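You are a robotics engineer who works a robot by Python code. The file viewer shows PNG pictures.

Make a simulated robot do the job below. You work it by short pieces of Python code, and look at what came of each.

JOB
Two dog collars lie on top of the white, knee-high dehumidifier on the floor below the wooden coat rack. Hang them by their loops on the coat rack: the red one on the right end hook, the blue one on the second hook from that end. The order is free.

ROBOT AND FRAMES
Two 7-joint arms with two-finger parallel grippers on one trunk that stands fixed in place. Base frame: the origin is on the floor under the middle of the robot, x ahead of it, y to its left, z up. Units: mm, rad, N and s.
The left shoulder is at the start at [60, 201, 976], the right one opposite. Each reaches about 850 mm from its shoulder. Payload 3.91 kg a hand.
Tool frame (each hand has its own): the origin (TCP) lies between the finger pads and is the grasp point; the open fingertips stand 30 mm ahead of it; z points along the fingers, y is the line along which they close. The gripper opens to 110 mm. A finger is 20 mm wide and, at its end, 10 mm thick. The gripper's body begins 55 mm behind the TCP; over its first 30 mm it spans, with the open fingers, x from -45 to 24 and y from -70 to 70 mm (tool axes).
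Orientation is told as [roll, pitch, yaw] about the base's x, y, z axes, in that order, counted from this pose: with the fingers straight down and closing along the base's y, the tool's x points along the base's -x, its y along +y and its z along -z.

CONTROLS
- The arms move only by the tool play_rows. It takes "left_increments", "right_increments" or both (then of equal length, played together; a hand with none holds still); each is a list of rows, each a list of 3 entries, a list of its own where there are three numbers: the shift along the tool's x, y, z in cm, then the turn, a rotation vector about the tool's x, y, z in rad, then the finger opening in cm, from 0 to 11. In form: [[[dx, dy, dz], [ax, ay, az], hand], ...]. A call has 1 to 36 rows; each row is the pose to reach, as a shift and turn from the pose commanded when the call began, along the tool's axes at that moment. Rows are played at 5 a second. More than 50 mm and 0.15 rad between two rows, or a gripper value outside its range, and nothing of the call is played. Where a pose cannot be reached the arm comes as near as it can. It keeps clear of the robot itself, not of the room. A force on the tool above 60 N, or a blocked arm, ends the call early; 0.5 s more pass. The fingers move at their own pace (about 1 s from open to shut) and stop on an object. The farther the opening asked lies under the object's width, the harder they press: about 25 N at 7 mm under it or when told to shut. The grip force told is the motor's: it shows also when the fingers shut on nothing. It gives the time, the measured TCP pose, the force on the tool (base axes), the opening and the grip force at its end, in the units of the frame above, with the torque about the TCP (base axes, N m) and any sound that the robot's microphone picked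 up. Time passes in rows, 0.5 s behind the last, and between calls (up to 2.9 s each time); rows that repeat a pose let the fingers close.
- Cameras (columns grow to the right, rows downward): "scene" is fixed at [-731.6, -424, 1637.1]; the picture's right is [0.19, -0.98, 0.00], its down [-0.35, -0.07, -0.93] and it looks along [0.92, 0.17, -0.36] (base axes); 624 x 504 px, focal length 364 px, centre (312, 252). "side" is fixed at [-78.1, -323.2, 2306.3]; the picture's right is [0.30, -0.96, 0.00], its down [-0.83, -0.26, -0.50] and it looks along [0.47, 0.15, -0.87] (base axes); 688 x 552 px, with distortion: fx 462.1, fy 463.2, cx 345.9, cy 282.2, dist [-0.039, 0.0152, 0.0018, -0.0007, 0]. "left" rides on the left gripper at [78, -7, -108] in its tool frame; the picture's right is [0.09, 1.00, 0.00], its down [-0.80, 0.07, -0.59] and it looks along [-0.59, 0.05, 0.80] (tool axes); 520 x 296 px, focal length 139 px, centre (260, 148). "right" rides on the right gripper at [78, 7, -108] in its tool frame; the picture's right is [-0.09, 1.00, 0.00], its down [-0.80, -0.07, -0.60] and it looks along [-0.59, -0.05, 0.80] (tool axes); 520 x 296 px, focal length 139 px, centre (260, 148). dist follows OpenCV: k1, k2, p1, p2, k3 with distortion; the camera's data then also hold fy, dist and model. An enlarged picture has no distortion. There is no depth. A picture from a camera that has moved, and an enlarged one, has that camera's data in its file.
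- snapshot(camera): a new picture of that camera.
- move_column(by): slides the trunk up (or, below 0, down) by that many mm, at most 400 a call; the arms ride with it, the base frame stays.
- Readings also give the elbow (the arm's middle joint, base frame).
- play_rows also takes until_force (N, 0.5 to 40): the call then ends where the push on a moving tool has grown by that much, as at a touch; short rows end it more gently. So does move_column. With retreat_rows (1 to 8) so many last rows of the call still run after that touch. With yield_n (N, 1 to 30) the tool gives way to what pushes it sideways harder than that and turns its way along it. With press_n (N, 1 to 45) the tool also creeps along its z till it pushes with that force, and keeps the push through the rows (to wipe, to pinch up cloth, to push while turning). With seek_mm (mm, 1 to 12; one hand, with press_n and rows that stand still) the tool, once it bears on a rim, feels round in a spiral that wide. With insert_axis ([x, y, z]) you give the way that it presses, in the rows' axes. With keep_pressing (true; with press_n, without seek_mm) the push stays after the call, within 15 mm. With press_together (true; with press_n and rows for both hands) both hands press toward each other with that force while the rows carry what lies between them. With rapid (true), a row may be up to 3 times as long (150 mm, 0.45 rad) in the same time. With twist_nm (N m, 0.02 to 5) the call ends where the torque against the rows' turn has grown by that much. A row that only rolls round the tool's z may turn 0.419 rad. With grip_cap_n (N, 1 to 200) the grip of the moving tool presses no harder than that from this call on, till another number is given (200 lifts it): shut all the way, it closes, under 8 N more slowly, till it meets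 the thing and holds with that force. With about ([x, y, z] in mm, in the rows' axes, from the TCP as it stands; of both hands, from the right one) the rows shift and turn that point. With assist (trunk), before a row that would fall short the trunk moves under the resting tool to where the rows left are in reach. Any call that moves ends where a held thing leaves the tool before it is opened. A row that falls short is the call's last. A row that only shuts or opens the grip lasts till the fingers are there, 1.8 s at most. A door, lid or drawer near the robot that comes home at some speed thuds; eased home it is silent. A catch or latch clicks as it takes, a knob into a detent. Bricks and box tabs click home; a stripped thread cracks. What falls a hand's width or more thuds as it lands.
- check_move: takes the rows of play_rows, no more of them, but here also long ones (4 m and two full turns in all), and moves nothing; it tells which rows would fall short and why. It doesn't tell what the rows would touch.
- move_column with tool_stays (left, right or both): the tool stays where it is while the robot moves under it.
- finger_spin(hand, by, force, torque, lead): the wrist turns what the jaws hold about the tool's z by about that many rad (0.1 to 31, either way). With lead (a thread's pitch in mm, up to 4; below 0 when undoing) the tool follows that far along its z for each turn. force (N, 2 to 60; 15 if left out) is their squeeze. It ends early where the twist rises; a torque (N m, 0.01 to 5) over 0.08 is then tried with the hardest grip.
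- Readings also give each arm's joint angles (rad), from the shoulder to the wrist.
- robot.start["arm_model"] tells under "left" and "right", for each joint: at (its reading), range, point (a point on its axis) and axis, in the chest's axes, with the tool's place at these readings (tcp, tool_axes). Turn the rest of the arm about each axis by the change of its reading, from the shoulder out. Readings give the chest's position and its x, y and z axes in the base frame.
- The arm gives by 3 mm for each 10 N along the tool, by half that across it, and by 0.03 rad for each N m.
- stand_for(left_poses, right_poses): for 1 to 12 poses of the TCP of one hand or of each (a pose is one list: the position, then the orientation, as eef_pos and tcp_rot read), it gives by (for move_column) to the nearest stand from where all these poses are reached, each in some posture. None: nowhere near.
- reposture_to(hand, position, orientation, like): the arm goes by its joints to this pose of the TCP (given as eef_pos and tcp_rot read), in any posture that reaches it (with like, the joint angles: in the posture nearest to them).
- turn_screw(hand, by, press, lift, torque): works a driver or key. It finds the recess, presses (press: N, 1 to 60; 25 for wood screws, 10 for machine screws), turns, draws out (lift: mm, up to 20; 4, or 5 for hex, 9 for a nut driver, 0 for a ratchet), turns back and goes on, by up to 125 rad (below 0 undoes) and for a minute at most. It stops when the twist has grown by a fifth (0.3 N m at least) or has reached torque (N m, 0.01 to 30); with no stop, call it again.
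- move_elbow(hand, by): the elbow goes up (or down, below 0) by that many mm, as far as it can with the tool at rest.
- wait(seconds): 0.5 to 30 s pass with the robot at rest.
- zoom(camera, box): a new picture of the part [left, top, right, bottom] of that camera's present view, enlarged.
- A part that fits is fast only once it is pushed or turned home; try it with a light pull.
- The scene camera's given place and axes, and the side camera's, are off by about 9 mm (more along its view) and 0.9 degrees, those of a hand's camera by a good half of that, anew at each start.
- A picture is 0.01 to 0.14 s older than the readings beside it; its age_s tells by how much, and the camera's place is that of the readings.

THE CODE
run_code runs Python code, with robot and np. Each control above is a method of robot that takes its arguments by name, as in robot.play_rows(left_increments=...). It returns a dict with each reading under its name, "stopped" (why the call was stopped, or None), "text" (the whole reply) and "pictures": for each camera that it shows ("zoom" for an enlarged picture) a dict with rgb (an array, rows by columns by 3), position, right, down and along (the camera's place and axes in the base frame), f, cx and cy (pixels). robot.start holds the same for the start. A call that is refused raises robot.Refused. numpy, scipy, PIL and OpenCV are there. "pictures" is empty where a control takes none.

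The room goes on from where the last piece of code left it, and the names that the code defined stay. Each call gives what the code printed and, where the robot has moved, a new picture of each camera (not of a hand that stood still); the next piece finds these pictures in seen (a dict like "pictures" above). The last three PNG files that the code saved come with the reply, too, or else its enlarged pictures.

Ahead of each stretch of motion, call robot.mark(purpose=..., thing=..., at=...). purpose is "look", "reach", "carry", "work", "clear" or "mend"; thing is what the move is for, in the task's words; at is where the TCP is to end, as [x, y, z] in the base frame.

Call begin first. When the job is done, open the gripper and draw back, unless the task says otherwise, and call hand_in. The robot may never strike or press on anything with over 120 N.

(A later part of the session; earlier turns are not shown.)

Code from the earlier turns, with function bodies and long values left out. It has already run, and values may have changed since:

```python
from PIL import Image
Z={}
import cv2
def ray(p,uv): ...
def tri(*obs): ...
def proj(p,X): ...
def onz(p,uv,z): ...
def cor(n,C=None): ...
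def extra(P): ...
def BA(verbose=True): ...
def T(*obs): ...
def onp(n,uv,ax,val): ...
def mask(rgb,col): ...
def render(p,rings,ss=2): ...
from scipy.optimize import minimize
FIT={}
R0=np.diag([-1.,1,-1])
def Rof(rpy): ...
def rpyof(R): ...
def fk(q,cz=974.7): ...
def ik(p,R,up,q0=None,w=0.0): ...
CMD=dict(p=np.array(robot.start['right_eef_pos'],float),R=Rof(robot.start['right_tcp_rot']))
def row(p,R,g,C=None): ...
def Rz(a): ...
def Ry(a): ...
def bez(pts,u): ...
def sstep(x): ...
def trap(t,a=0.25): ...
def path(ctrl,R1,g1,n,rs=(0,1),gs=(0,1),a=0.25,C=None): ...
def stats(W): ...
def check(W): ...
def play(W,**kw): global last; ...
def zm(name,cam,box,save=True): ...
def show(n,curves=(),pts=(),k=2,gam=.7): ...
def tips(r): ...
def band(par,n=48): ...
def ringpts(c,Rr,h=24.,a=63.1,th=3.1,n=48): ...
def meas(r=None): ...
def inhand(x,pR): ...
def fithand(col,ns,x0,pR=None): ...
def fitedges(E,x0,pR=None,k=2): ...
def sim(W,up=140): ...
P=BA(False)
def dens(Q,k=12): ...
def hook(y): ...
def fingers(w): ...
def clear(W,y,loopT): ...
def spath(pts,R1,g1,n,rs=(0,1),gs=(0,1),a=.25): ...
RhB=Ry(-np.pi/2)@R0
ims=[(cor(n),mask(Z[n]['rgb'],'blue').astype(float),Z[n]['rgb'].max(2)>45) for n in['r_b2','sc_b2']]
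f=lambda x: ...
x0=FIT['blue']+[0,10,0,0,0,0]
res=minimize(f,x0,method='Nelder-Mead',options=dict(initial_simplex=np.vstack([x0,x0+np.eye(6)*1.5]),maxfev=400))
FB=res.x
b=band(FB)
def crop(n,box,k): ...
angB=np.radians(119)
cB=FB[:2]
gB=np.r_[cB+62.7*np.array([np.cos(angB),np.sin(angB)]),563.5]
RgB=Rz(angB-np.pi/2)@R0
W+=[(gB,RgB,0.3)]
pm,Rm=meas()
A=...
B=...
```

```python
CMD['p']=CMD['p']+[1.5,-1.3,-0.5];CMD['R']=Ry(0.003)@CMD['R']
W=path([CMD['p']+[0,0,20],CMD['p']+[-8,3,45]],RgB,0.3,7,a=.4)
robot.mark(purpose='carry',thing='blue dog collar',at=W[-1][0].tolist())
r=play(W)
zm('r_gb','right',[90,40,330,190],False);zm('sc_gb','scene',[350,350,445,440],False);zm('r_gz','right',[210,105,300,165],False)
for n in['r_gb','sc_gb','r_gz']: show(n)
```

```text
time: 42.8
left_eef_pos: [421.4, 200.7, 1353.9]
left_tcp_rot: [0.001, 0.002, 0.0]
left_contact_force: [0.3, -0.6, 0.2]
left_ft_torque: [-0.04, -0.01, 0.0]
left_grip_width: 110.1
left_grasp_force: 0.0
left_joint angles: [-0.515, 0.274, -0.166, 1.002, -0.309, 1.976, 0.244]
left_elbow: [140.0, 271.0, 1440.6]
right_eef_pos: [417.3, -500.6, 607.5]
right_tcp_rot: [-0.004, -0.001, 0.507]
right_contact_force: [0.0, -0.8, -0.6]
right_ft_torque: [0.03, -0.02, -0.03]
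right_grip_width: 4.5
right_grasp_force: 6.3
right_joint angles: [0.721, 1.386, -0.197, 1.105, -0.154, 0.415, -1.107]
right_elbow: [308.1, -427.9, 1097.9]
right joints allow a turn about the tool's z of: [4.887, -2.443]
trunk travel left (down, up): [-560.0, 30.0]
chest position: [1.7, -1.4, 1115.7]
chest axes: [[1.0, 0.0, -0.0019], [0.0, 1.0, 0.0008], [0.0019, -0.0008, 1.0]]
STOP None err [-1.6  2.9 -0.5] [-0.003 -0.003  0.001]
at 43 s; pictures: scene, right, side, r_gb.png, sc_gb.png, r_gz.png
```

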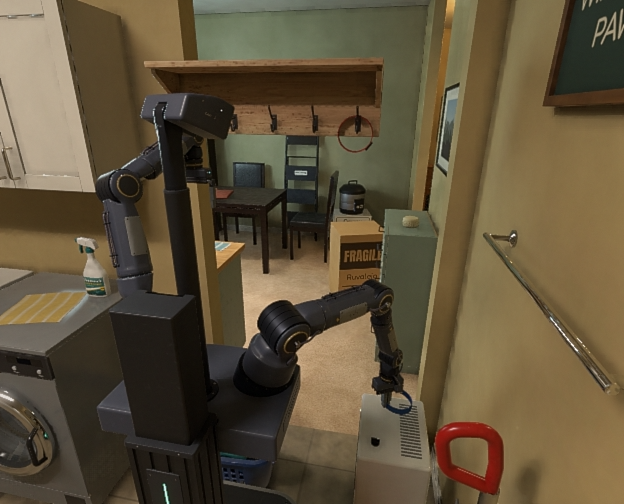

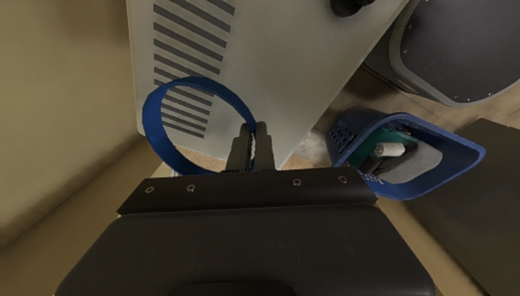

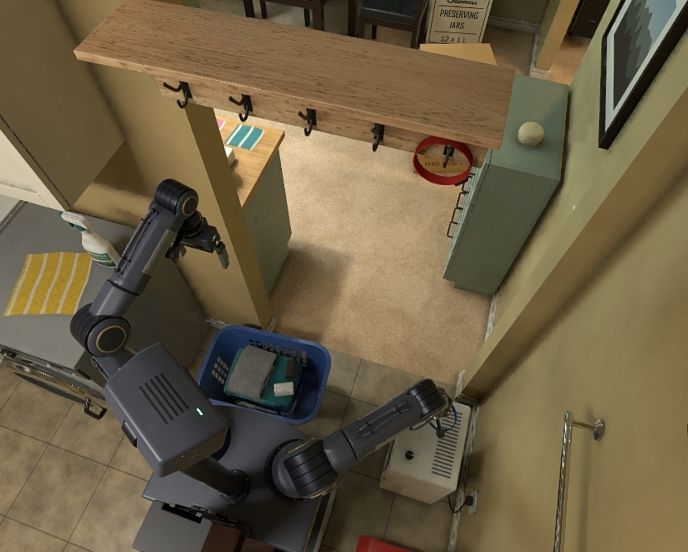

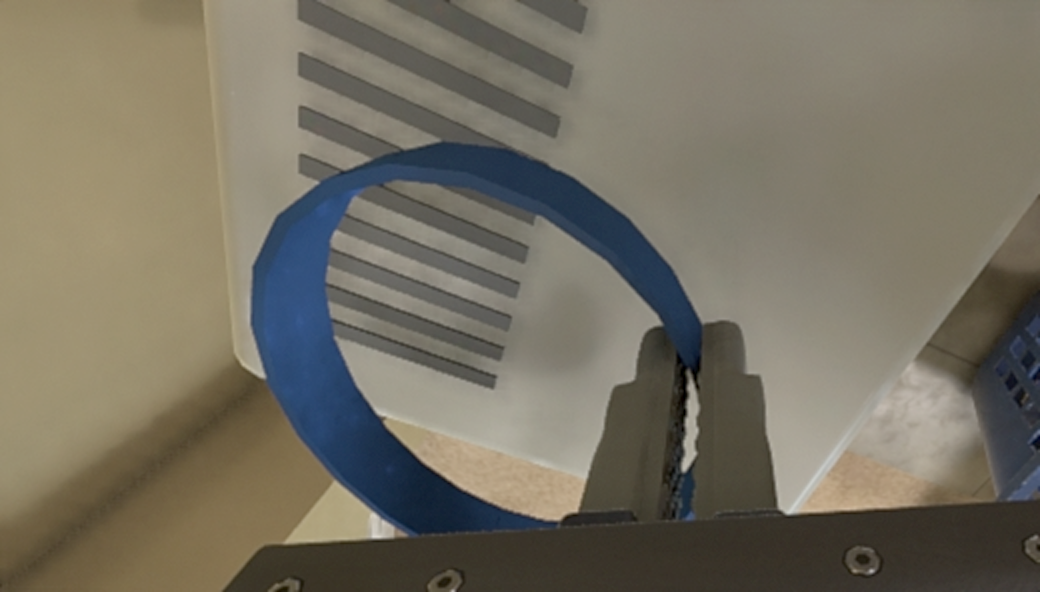

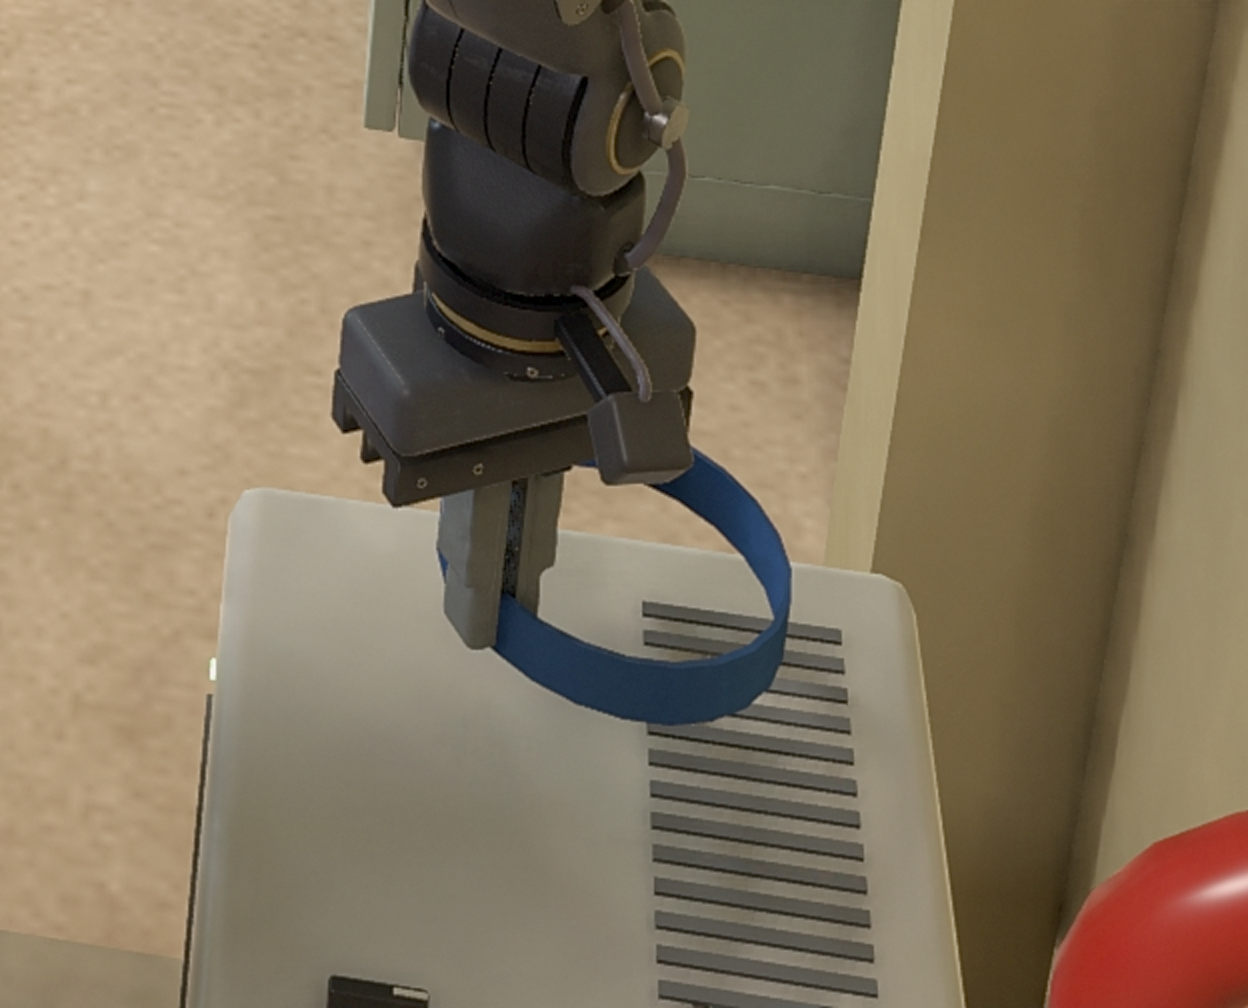

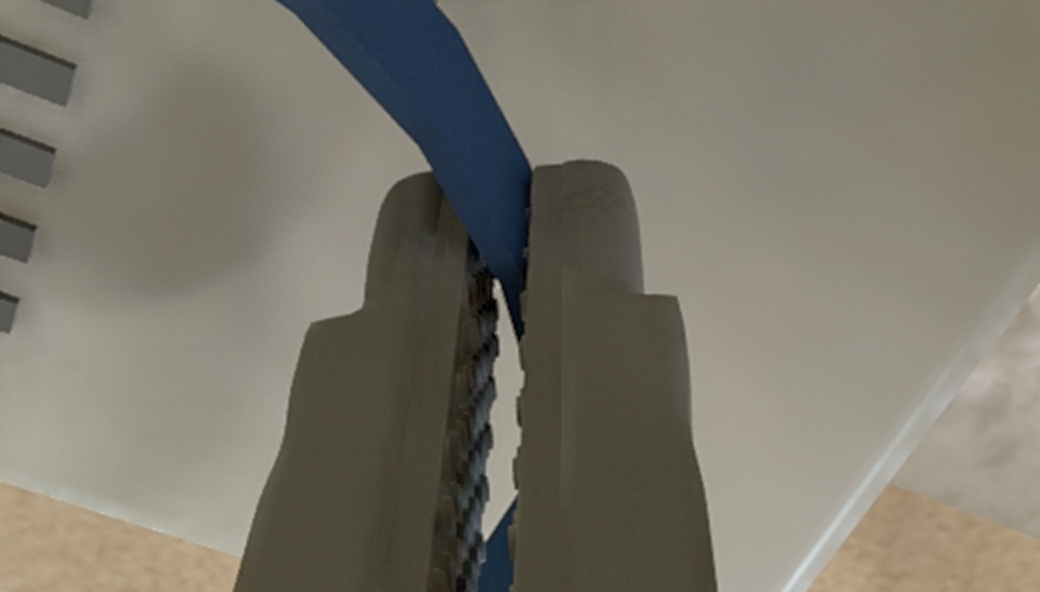

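```python
CMD['p']=CMD['p']+[-1,1.8,-0.3]
prehB=np.array([572,-110,1594.])
W=path([CMD['p']+[0,0,240],[510,-450,1100],[560,-150,1420],prehB],RhB,0.3,36,rs=(0.26,1.0),a=.22)
sim(W)
if check(W):
    robot.mark(purpose='carry',thing='blue dog collar',at=prehB.tolist())
    r=play(W)
    zm('r_hb','right',[90,30,330,210],False);zm('sc_hb','scene',[265,75,375,175],False);zm('sd_hb','side',[305,95,425,215],False)
    for n in['r_hb','sc_hb','sd_hb']: show(n,pts=[P['h1ball'],P['h2ball'],P['h2BR']])
```

```text
[ 418. -502.  610.] [ 0.72  1.39 -0.2   1.09 -0.15  0.43 -1.1 ] 0.0 [ 310. -428. 1098.] [ 418. -502.  815.]
[ 419. -501.  647.] [ 0.69  1.28 -0.2   1.2  -0.15  0.44 -1.1 ] 0.0 [ 309. -428. 1135.] [ 419. -501.  852.]
[ 425. -496.  727.] [ 0.61  1.08 -0.22  1.37 -0.15  0.49 -1.07] 0.0 [ 302. -417. 1208.] [ 425. -496.  932.]
[ 442. -477.  838.] [ 0.47  0.82 -0.25  1.5  -0.17  0.64 -1.01] 0.0 [ 279. -386. 1293.] [ 442. -477. 1043.]
[ 463. -444.  948.] [ 0.32  0.59 -0.26  1.54 -0.17  0.82 -0.92] 0.0 [ 238. -354. 1358.] [ 454. -446. 1153.]
[ 484. -401. 1054.] [ 0.23  0.34 -0.2   1.63 -0.1   0.81 -0.84] 0.0 [ 169. -335. 1405.] [ 428. -413. 1250.]
[ 505. -350. 1156.] [ 0.12  0.14 -0.14  1.67 -0.07  0.74 -0.67] 0.0 [ 107. -321. 1427.] [ 399. -369. 1330.]
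[ 525. -293. 1255.] [-0.02  0.02 -0.05  1.67 -0.19  0.64 -0.37] 0.0 [  67. -317. 1432.] [ 376. -314. 1395.]
[ 542. -233. 1354.] [-0.14 -0.01  0.08  1.6  -0.53  0.54  0.12] 0.0 [  57. -318. 1432.] [ 361. -252. 1448.]
[ 557. -174. 1452.] [-0.3   0.06  0.17  1.46 -1.07  0.56  0.7 ] 0.0 [  79. -311. 1434.] [ 357. -184. 1497.]
[ 567. -130. 1537.] [-0.44  0.19  0.21  1.24 -1.36  0.67  0.92] 0.0 [ 115. -290. 1436.] [ 362. -132. 1544.]
[ 571. -112. 1585.] [-0.51  0.28  0.25  1.02 -1.34  0.77  0.81] 0.0 [ 142. -269. 1436.] [ 366. -113. 1585.]
[ 572. -110. 1594.] [-0.52  0.31  0.26  0.96 -1.32  0.79  0.77] 0.0 [ 147. -265. 1435.] [ 367. -110. 1594.]
(36, np.float64(38.8), 0.092) every row is in reach
time: 51.1
left_eef_pos: [420.2, 202.2, 1354.0]
left_tcp_rot: [0.0, 0.002, 0.0]
left_contact_force: [-0.3, 0.2, 0.6]
left_ft_torque: [0.0, 0.01, 0.05]
left_grip_width: 110.1
left_grasp_force: 0.1
left_joint angles: [-0.513, 0.276, -0.166, 1.002, -0.309, 1.974, 0.244]
left_elbow: [140.0, 271.0, 1440.6]
right_eef_pos: [568.5, -109.8, 1595.1]
right_tcp_rot: [2.419, -1.568, -2.419]
right_contact_force: [1.1, 0.7, -0.4]
right_ft_torque: [0.07, 0.02, -0.01]
right_grip_width: 4.4
right_grasp_force: 5.8
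right_joint angles: [-0.496, 0.29, 0.298, 0.983, -1.347, 0.801, 0.785]
right_elbow: [142.9, -268.3, 1436.0]
right joints allow a turn about the tool's z of: [2.269, -3.665]
trunk travel left (down, up): [-560.0, 30.0]
chest position: [1.4, 0.6, 1117.0]
chest axes: [[1.0, 0.0, -0.0016], [0.0, 1.0, -0.0001], [0.0016, 0.0001, 1.0]]
STOP None err [-3.5  0.2  1.1] [ 0.002 -0.002  0.   ]
at 51 s; pictures: scene, right, side, r_hb.png, sc_hb.png, sd_hb.png
```

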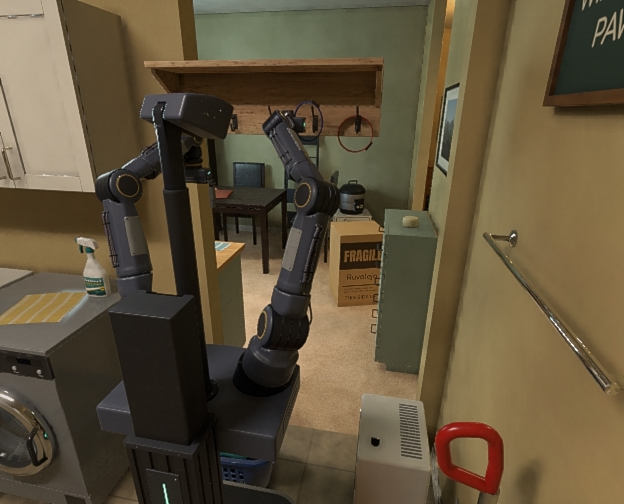

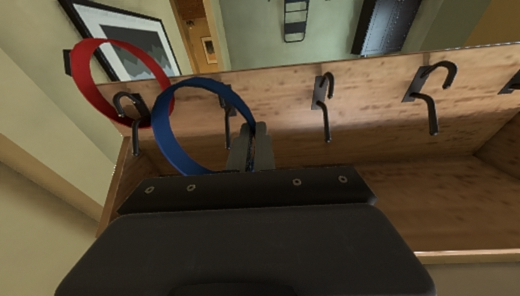

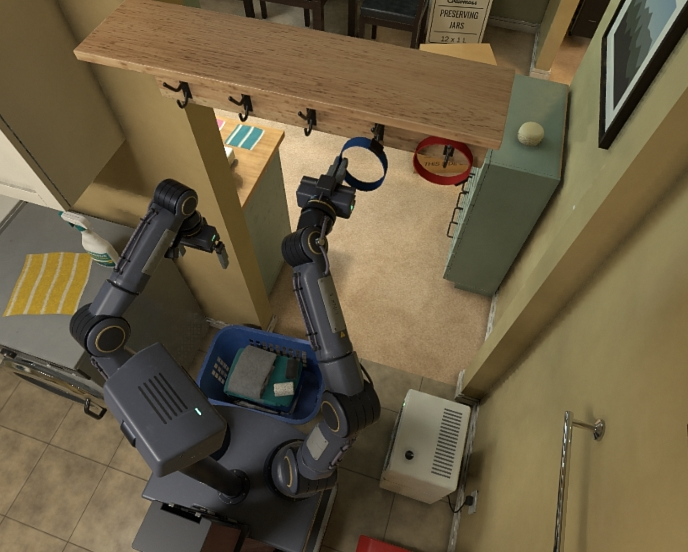

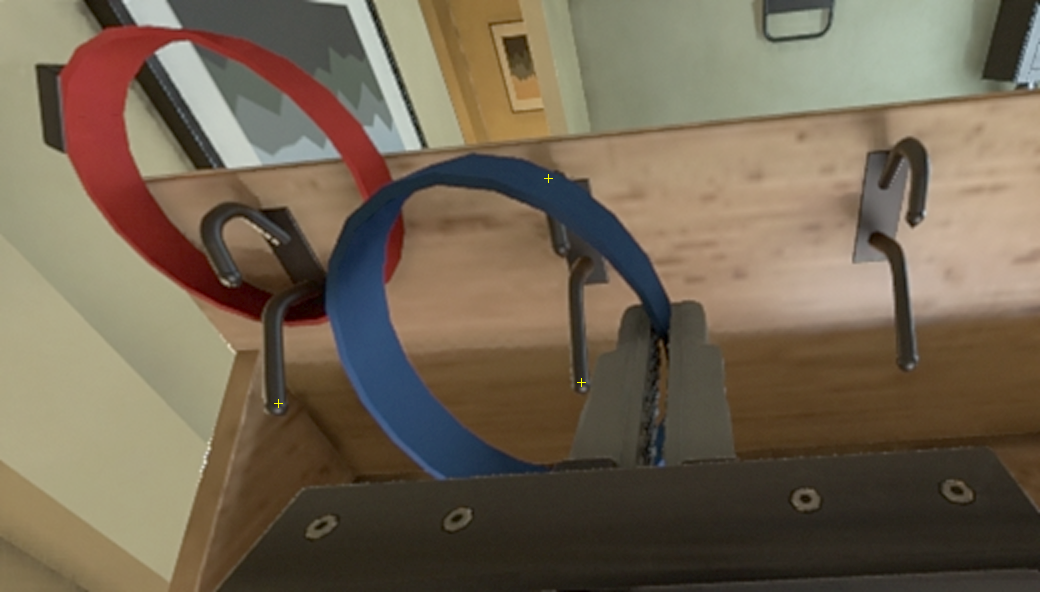

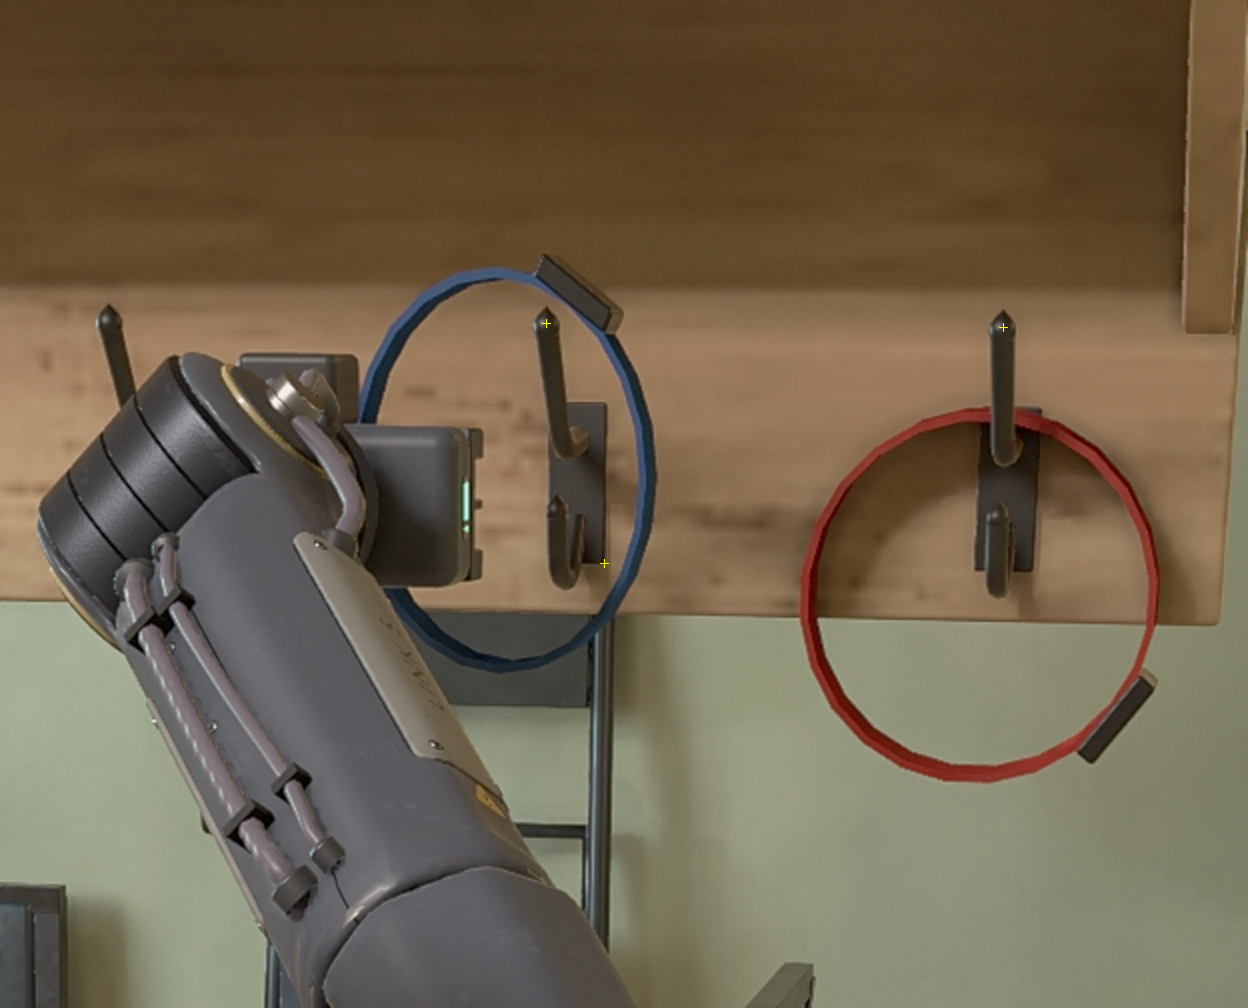

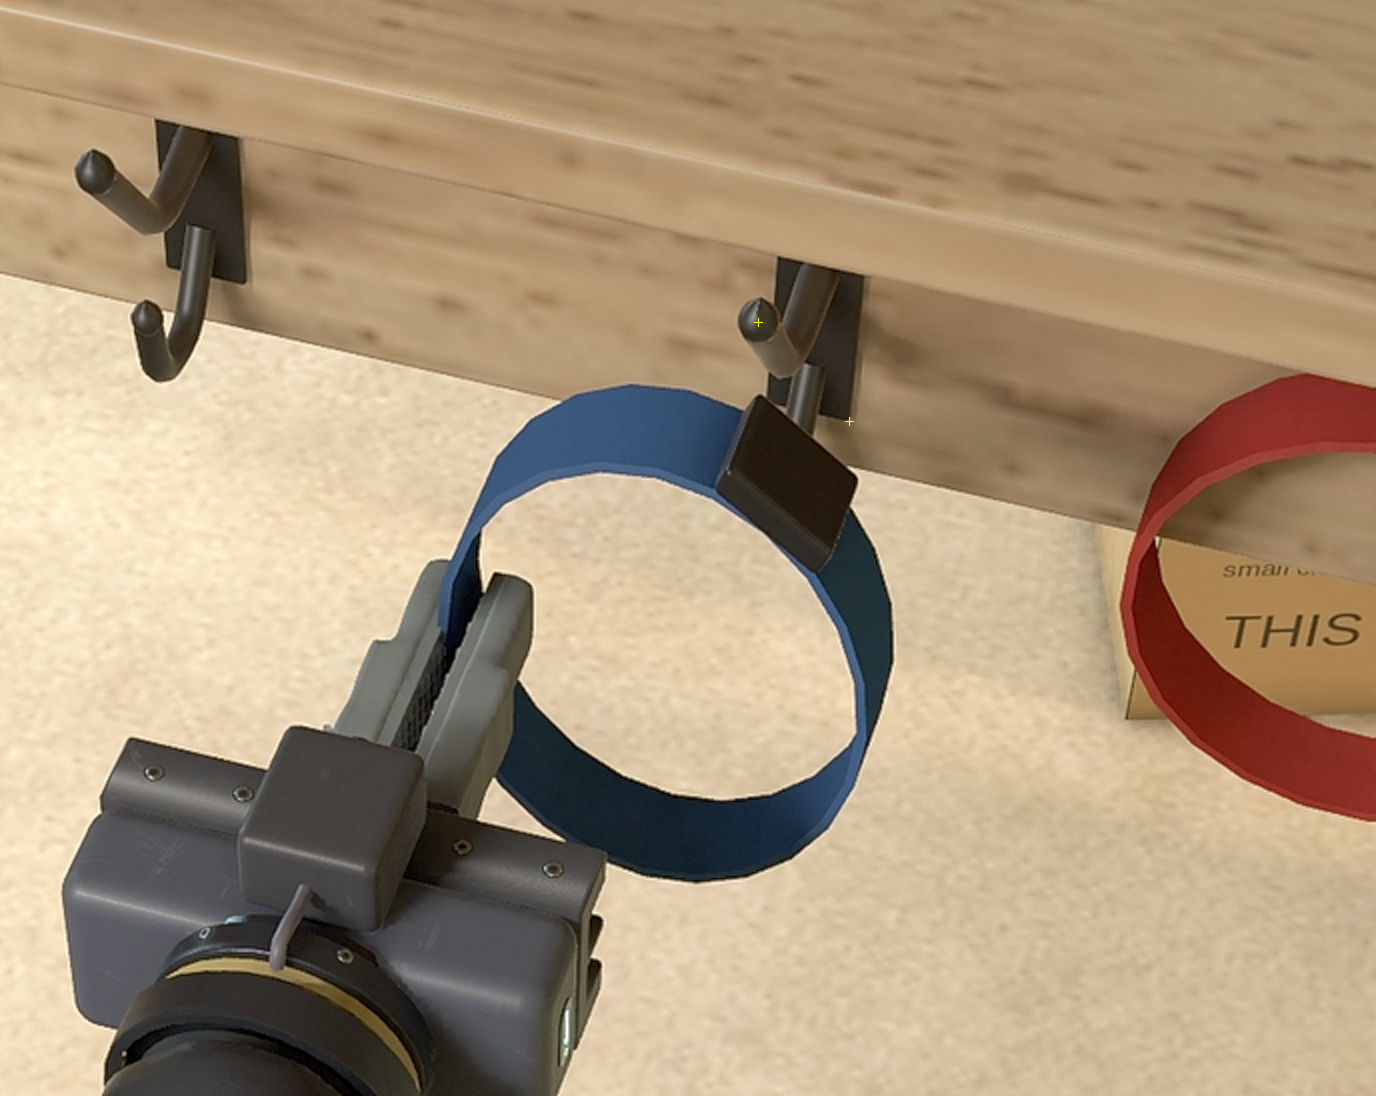

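```python
pm,Rm=meas();CMD['p']=pm+[1,0,-0.5]
ne=T(('sc_hb',(495/2,269/2)),('sd_hb',(640/2,464/2)));fe=T(('sc_hb',(510/2,269/2)),('sd_hb',(668/2,388/2)));print(ne,fe)
print('buckle',T(('sc_hb',(542/2,257/2)),('sd_hb',(728/2,472/2))),T(('sc_hb',(549/2,255/2)),('sd_hb',(760/2,396/2))))
print('red rest',onp('sc_hb',(985/2,422/2),0,700))
xn=ne[0][0]
edge=dens([onp('sc_hb',np.array(uv)/2,0,xn) for uv in[(368,420),(385,360),(408,320),(440,293),(470,281),(497,278),(530,285),(565,305),(598,338),(620,385),(640,460)]])
loopB=np.vstack([(edge+[d,0,0]-pm)@Rm for d in np.linspace(0,fe[0][0]-xn,9)])
L=loopB@RhB.T;top=L[L[:,2]>L[:,2].max()-1.5].mean(0);print(top,L[:,2].max(),L[:,0].min(),L[:,0].max())
yT=-159.6-top[1]+1;zT=-L[:,2].max();xf=706-L[:,0].max()
W=spath([[xf-64,yT,1669+zT],[xf-29,yT,1668+zT],[xf-7,yT,1648+zT],[xf,yT,1622+zT]],RhB,0.3,14)
clear(W,-159.6,loopB);check(W)
```

```text
(array([ 580.1, -153.1, 1666.6]), [1.7, 1.7]) (array([ 603.6, -153. , 1667.2]), [2.3, 2.3])
buckle (array([ 579.6, -171. , 1670.3]), [0.0, 0.0]) (array([ 602.4, -170.3, 1671.4]), [1.3, 1.3])
red rest [ 700.  -311.2 1619.1]
[ 23.49257795 -44.02618789  67.99111966] 68.66009854375126 11.625539114273872 35.24390040580806
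[ 571.2 -110.1 1594.9] loop 38.2 fing 66.5 xmax 606.4
[ 576.3 -110.9 1595.7] loop 33.6 fing 62.0 xmax 611.6
[ 584.9 -112.3 1597.1] loop 26.3 fing 54.6 xmax 620.1
[ 596.5 -113.7 1598.9] loop 17.8 fing 45.0 xmax 631.8
[ 608.9 -114.7 1600.6] loop 13.4 fing 35.8 xmax 644.2
[ 621.6 -114.9 1601.9] loop 14.3 fing 28.6 xmax 656.8
[ 633.9 -114.7 1601.4] loop 13.9 fing 23.7 xmax 669.2
[ 645.6 -114.5 1597.6] loop 13.0 fing 23.1 xmax 680.8
[ 655.7 -114.5 1590.1] loop 15.6 fing 23.1 xmax 690.9
[ 663.3 -114.6 1580.1] loop 15.8 fing 23.0 xmax 698.6
[ 667.7 -114.6 1569.1] loop 12.6 fing 23.0 xmax 703.0
[ 669.6 -114.6 1560.4] loop 8.6 fing 23.0 xmax 704.9
[ 670.5 -114.6 1555.1] loop 6.1 fing 23.0 xmax 705.7
[ 670.8 -114.6 1553.3] loop 4.8 fing 23.0 xmax 706.0
(14, np.float64(12.7), 0.0) every row is in reach
at 51 s; pictures: scene, side
```

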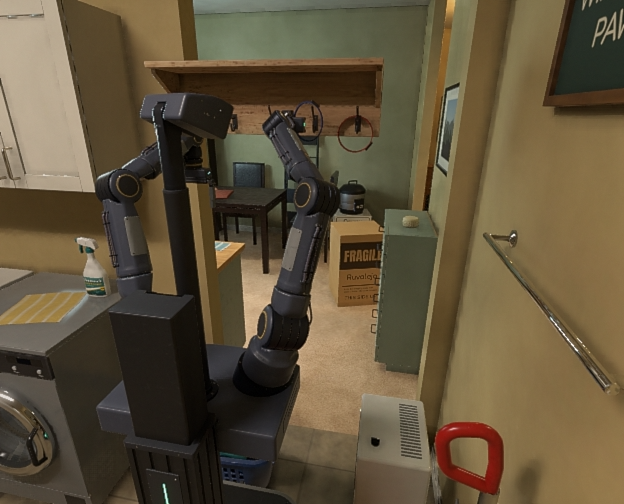

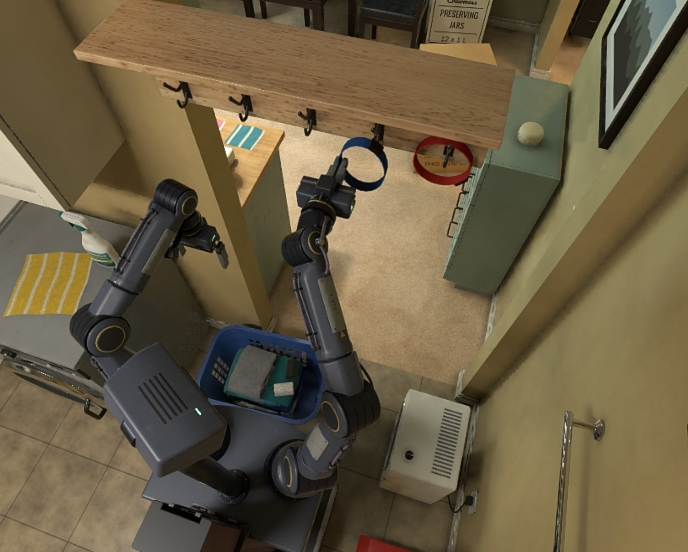

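```python
robot.mark(purpose='carry',thing='blue dog collar',at=W[-1][0].tolist())
r=play(W)
zm('r_hb2','right',[90,30,330,210],False);zm('sc_hb2','scene',[265,75,375,175],False);zm('sd_hb2','side',[305,95,425,215],False)
for n in['r_hb2','sc_hb2','sd_hb2']: show(n)
```

```text
time: 54.3
left_eef_pos: [420.3, 202.2, 1353.9]
left_tcp_rot: [0.0, 0.002, 0.0]
left_contact_force: [0.7, 1.2, 0.1]
left_ft_torque: [0.0, 0.02, 0.01]
left_grip_width: 110.1
left_grasp_force: 0.1
left_joint angles: [-0.515, 0.274, -0.166, 1.004, -0.309, 1.974, 0.244]
left_elbow: [140.6, 270.4, 1438.3]
right_eef_pos: [669.2, -113.8, 1553.3]
right_tcp_rot: [2.529, -1.57, -2.528]
right_contact_force: [0.2, -0.6, 0.0]
right_ft_torque: [0.03, 0.03, -0.02]
right_grip_width: 4.4
right_grasp_force: 6.2
right_joint angles: [-0.403, 0.513, 0.253, 0.787, -1.306, 0.642, 0.74]
right_elbow: [213.8, -240.0, 1415.3]
right joints allow a turn about the tool's z of: [2.269, -3.665]
trunk travel left (down, up): [-560.0, 30.0]
chest position: [1.7, 0.6, 1117.0]
chest axes: [[1.0, 0.0, -0.0019], [0.0, 1.0, -0.0001], [0.0019, 0.0001, 1.0]]
STOP None err [-1.6  0.8 -0. ] [ 0.    -0.001  0.001]
at 54 s; pictures: scene, right, side, r_hb2.png, sc_hb2.png, sd_hb2.png
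```

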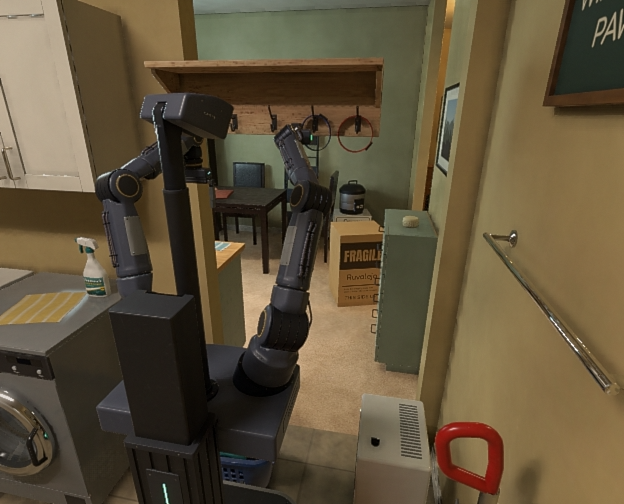

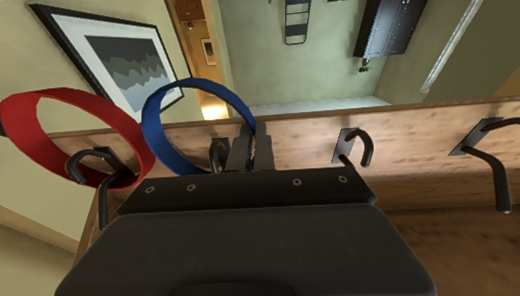

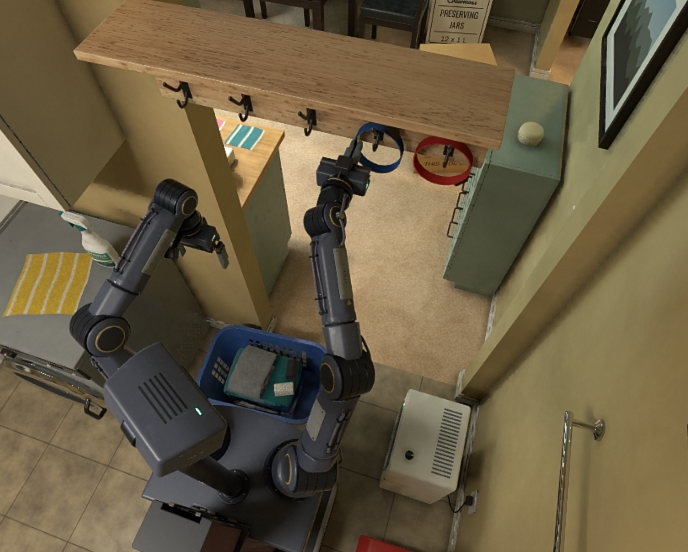

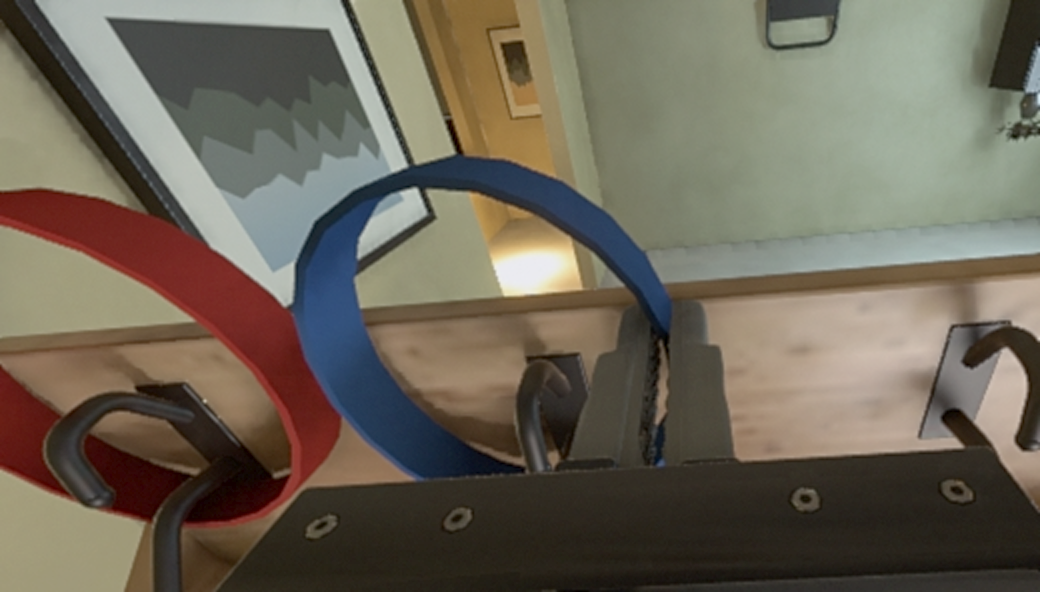

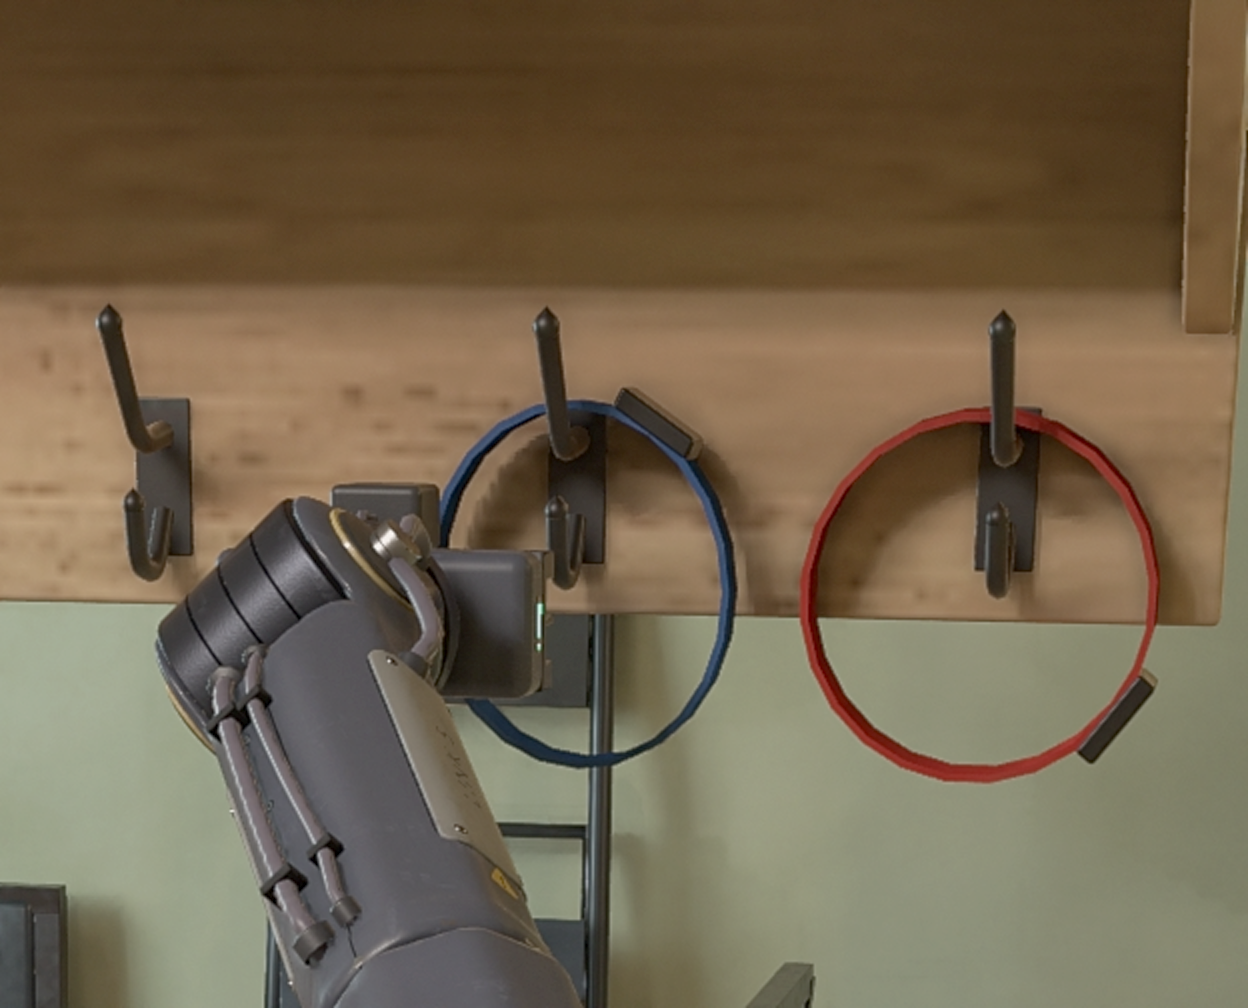

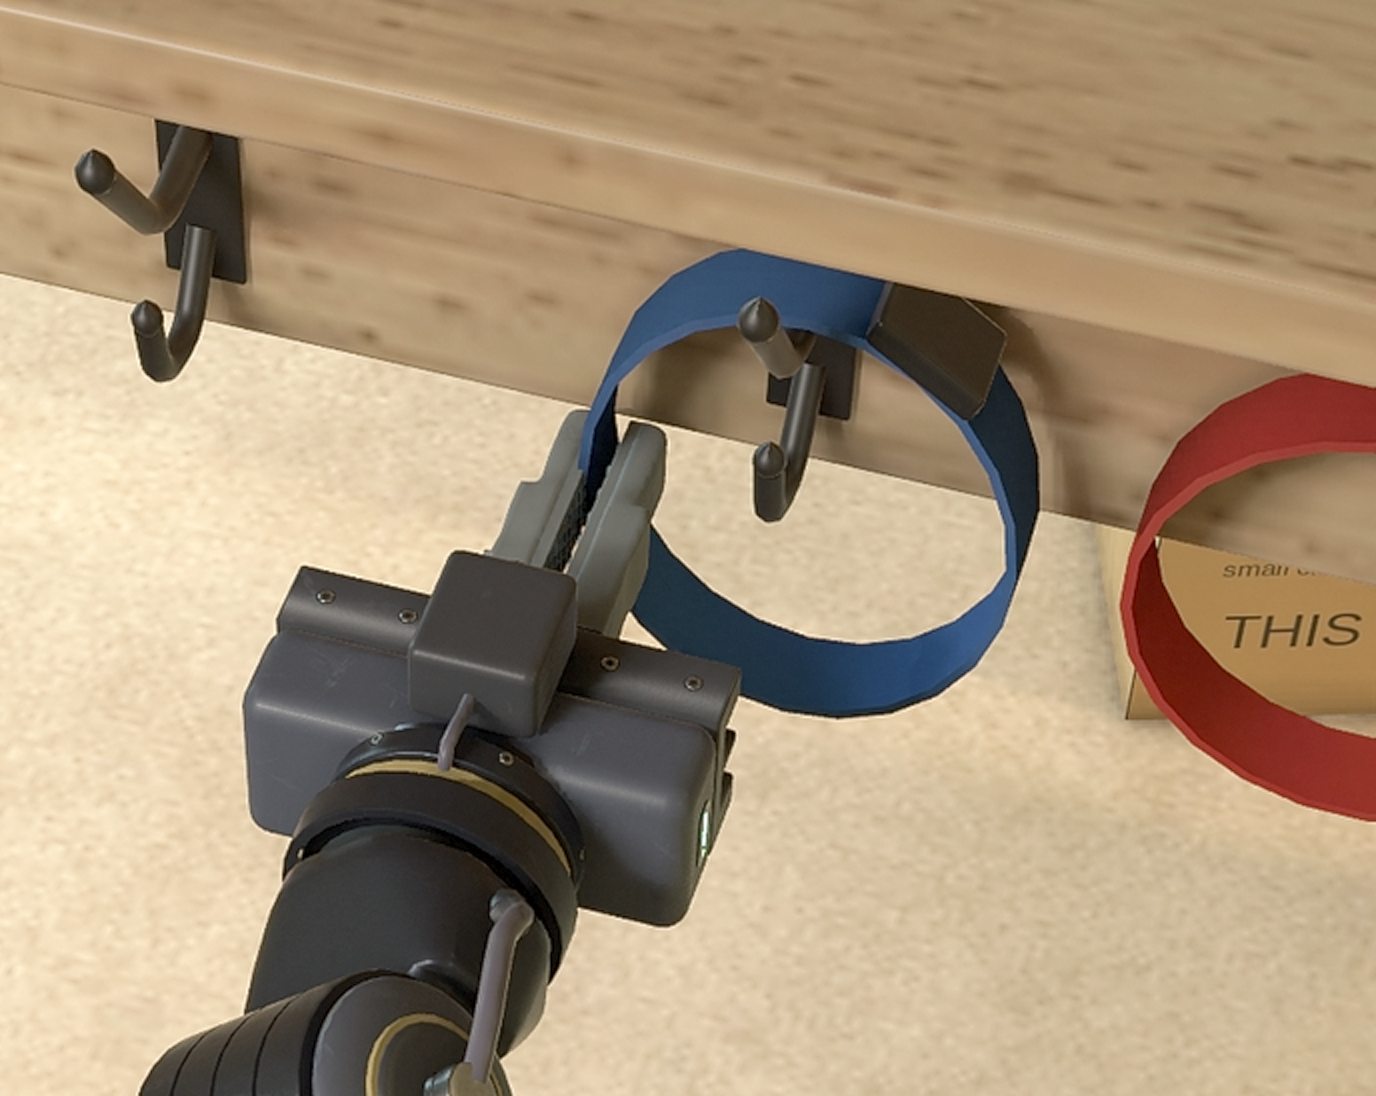

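```python
p0=CMD['p'].copy();Rc=CMD['R']
seq=[([0,0,0],2.2),([0,6,0],3.4),([-1,14,0],4.5),([-7,20,0],4.5),([-19,23,0],4.5),([-38,24,-2],4.5),([-62,23,-7],5.2),([-88,18,-16],6.6),([-113,10,-28],8.2),([-134,2,-40],9.8),([-148,-4,-49],11),([-155,-7,-54],11)]
W=[(p0+d,Rc,g) for d,g in seq]
if check(W):
    robot.mark(purpose='clear',thing='blue dog collar',at=W[-1][0].tolist())
    r=play(W)
zm('r_e','right',[130,40,330,170],False);zm('sc_e','scene',[280,75,390,175],False);zm('sd_e','side',[335,95,495,215],False)
for n in['r_e','sc_e','sd_e']: show(n)
```

```text
(12, np.float64(28.9), 0.0) every row is in reach
time: 57.7
left_eef_pos: [420.4, 202.1, 1353.9]
left_tcp_rot: [0.0, 0.002, 0.0]
left_contact_force: [-0.7, 0.1, 0.3]
left_ft_torque: [0.0, 0.0, -0.02]
left_grip_width: 110.1
left_grasp_force: 0.1
left_joint angles: [-0.513, 0.276, -0.168, 1.0, -0.307, 1.974, 0.243]
left_elbow: [140.8, 269.4, 1439.2]
right_eef_pos: [515.6, -119.9, 1498.9]
right_tcp_rot: [-0.619, -1.569, 0.619]
right_contact_force: [0.2, 0.0, -0.5]
right_ft_torque: [0.03, -0.01, -0.02]
right_grip_width: 109.8
right_grasp_force: 0.0
right_joint angles: [-0.539, 0.031, 0.162, 1.552, -1.588, 0.698, 1.237]
right_elbow: [72.1, -310.3, 1436.9]
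right joints allow a turn about the tool's z of: [1.745, -4.189]
trunk travel left (down, up): [-560.0, 30.0]
chest position: [1.1, 0.6, 1117.0]
chest axes: [[1.0, 0.0, -0.0014], [0.0, 1.0, -0.0001], [0.0014, 0.0001, 1.0]]
STOP None err [-0.2  1.7 -0.4] [-0.001  0.001  0.   ]
at 58 s; pictures: scene, right, side, r_e.png, sc_e.png, sd_e.png
```

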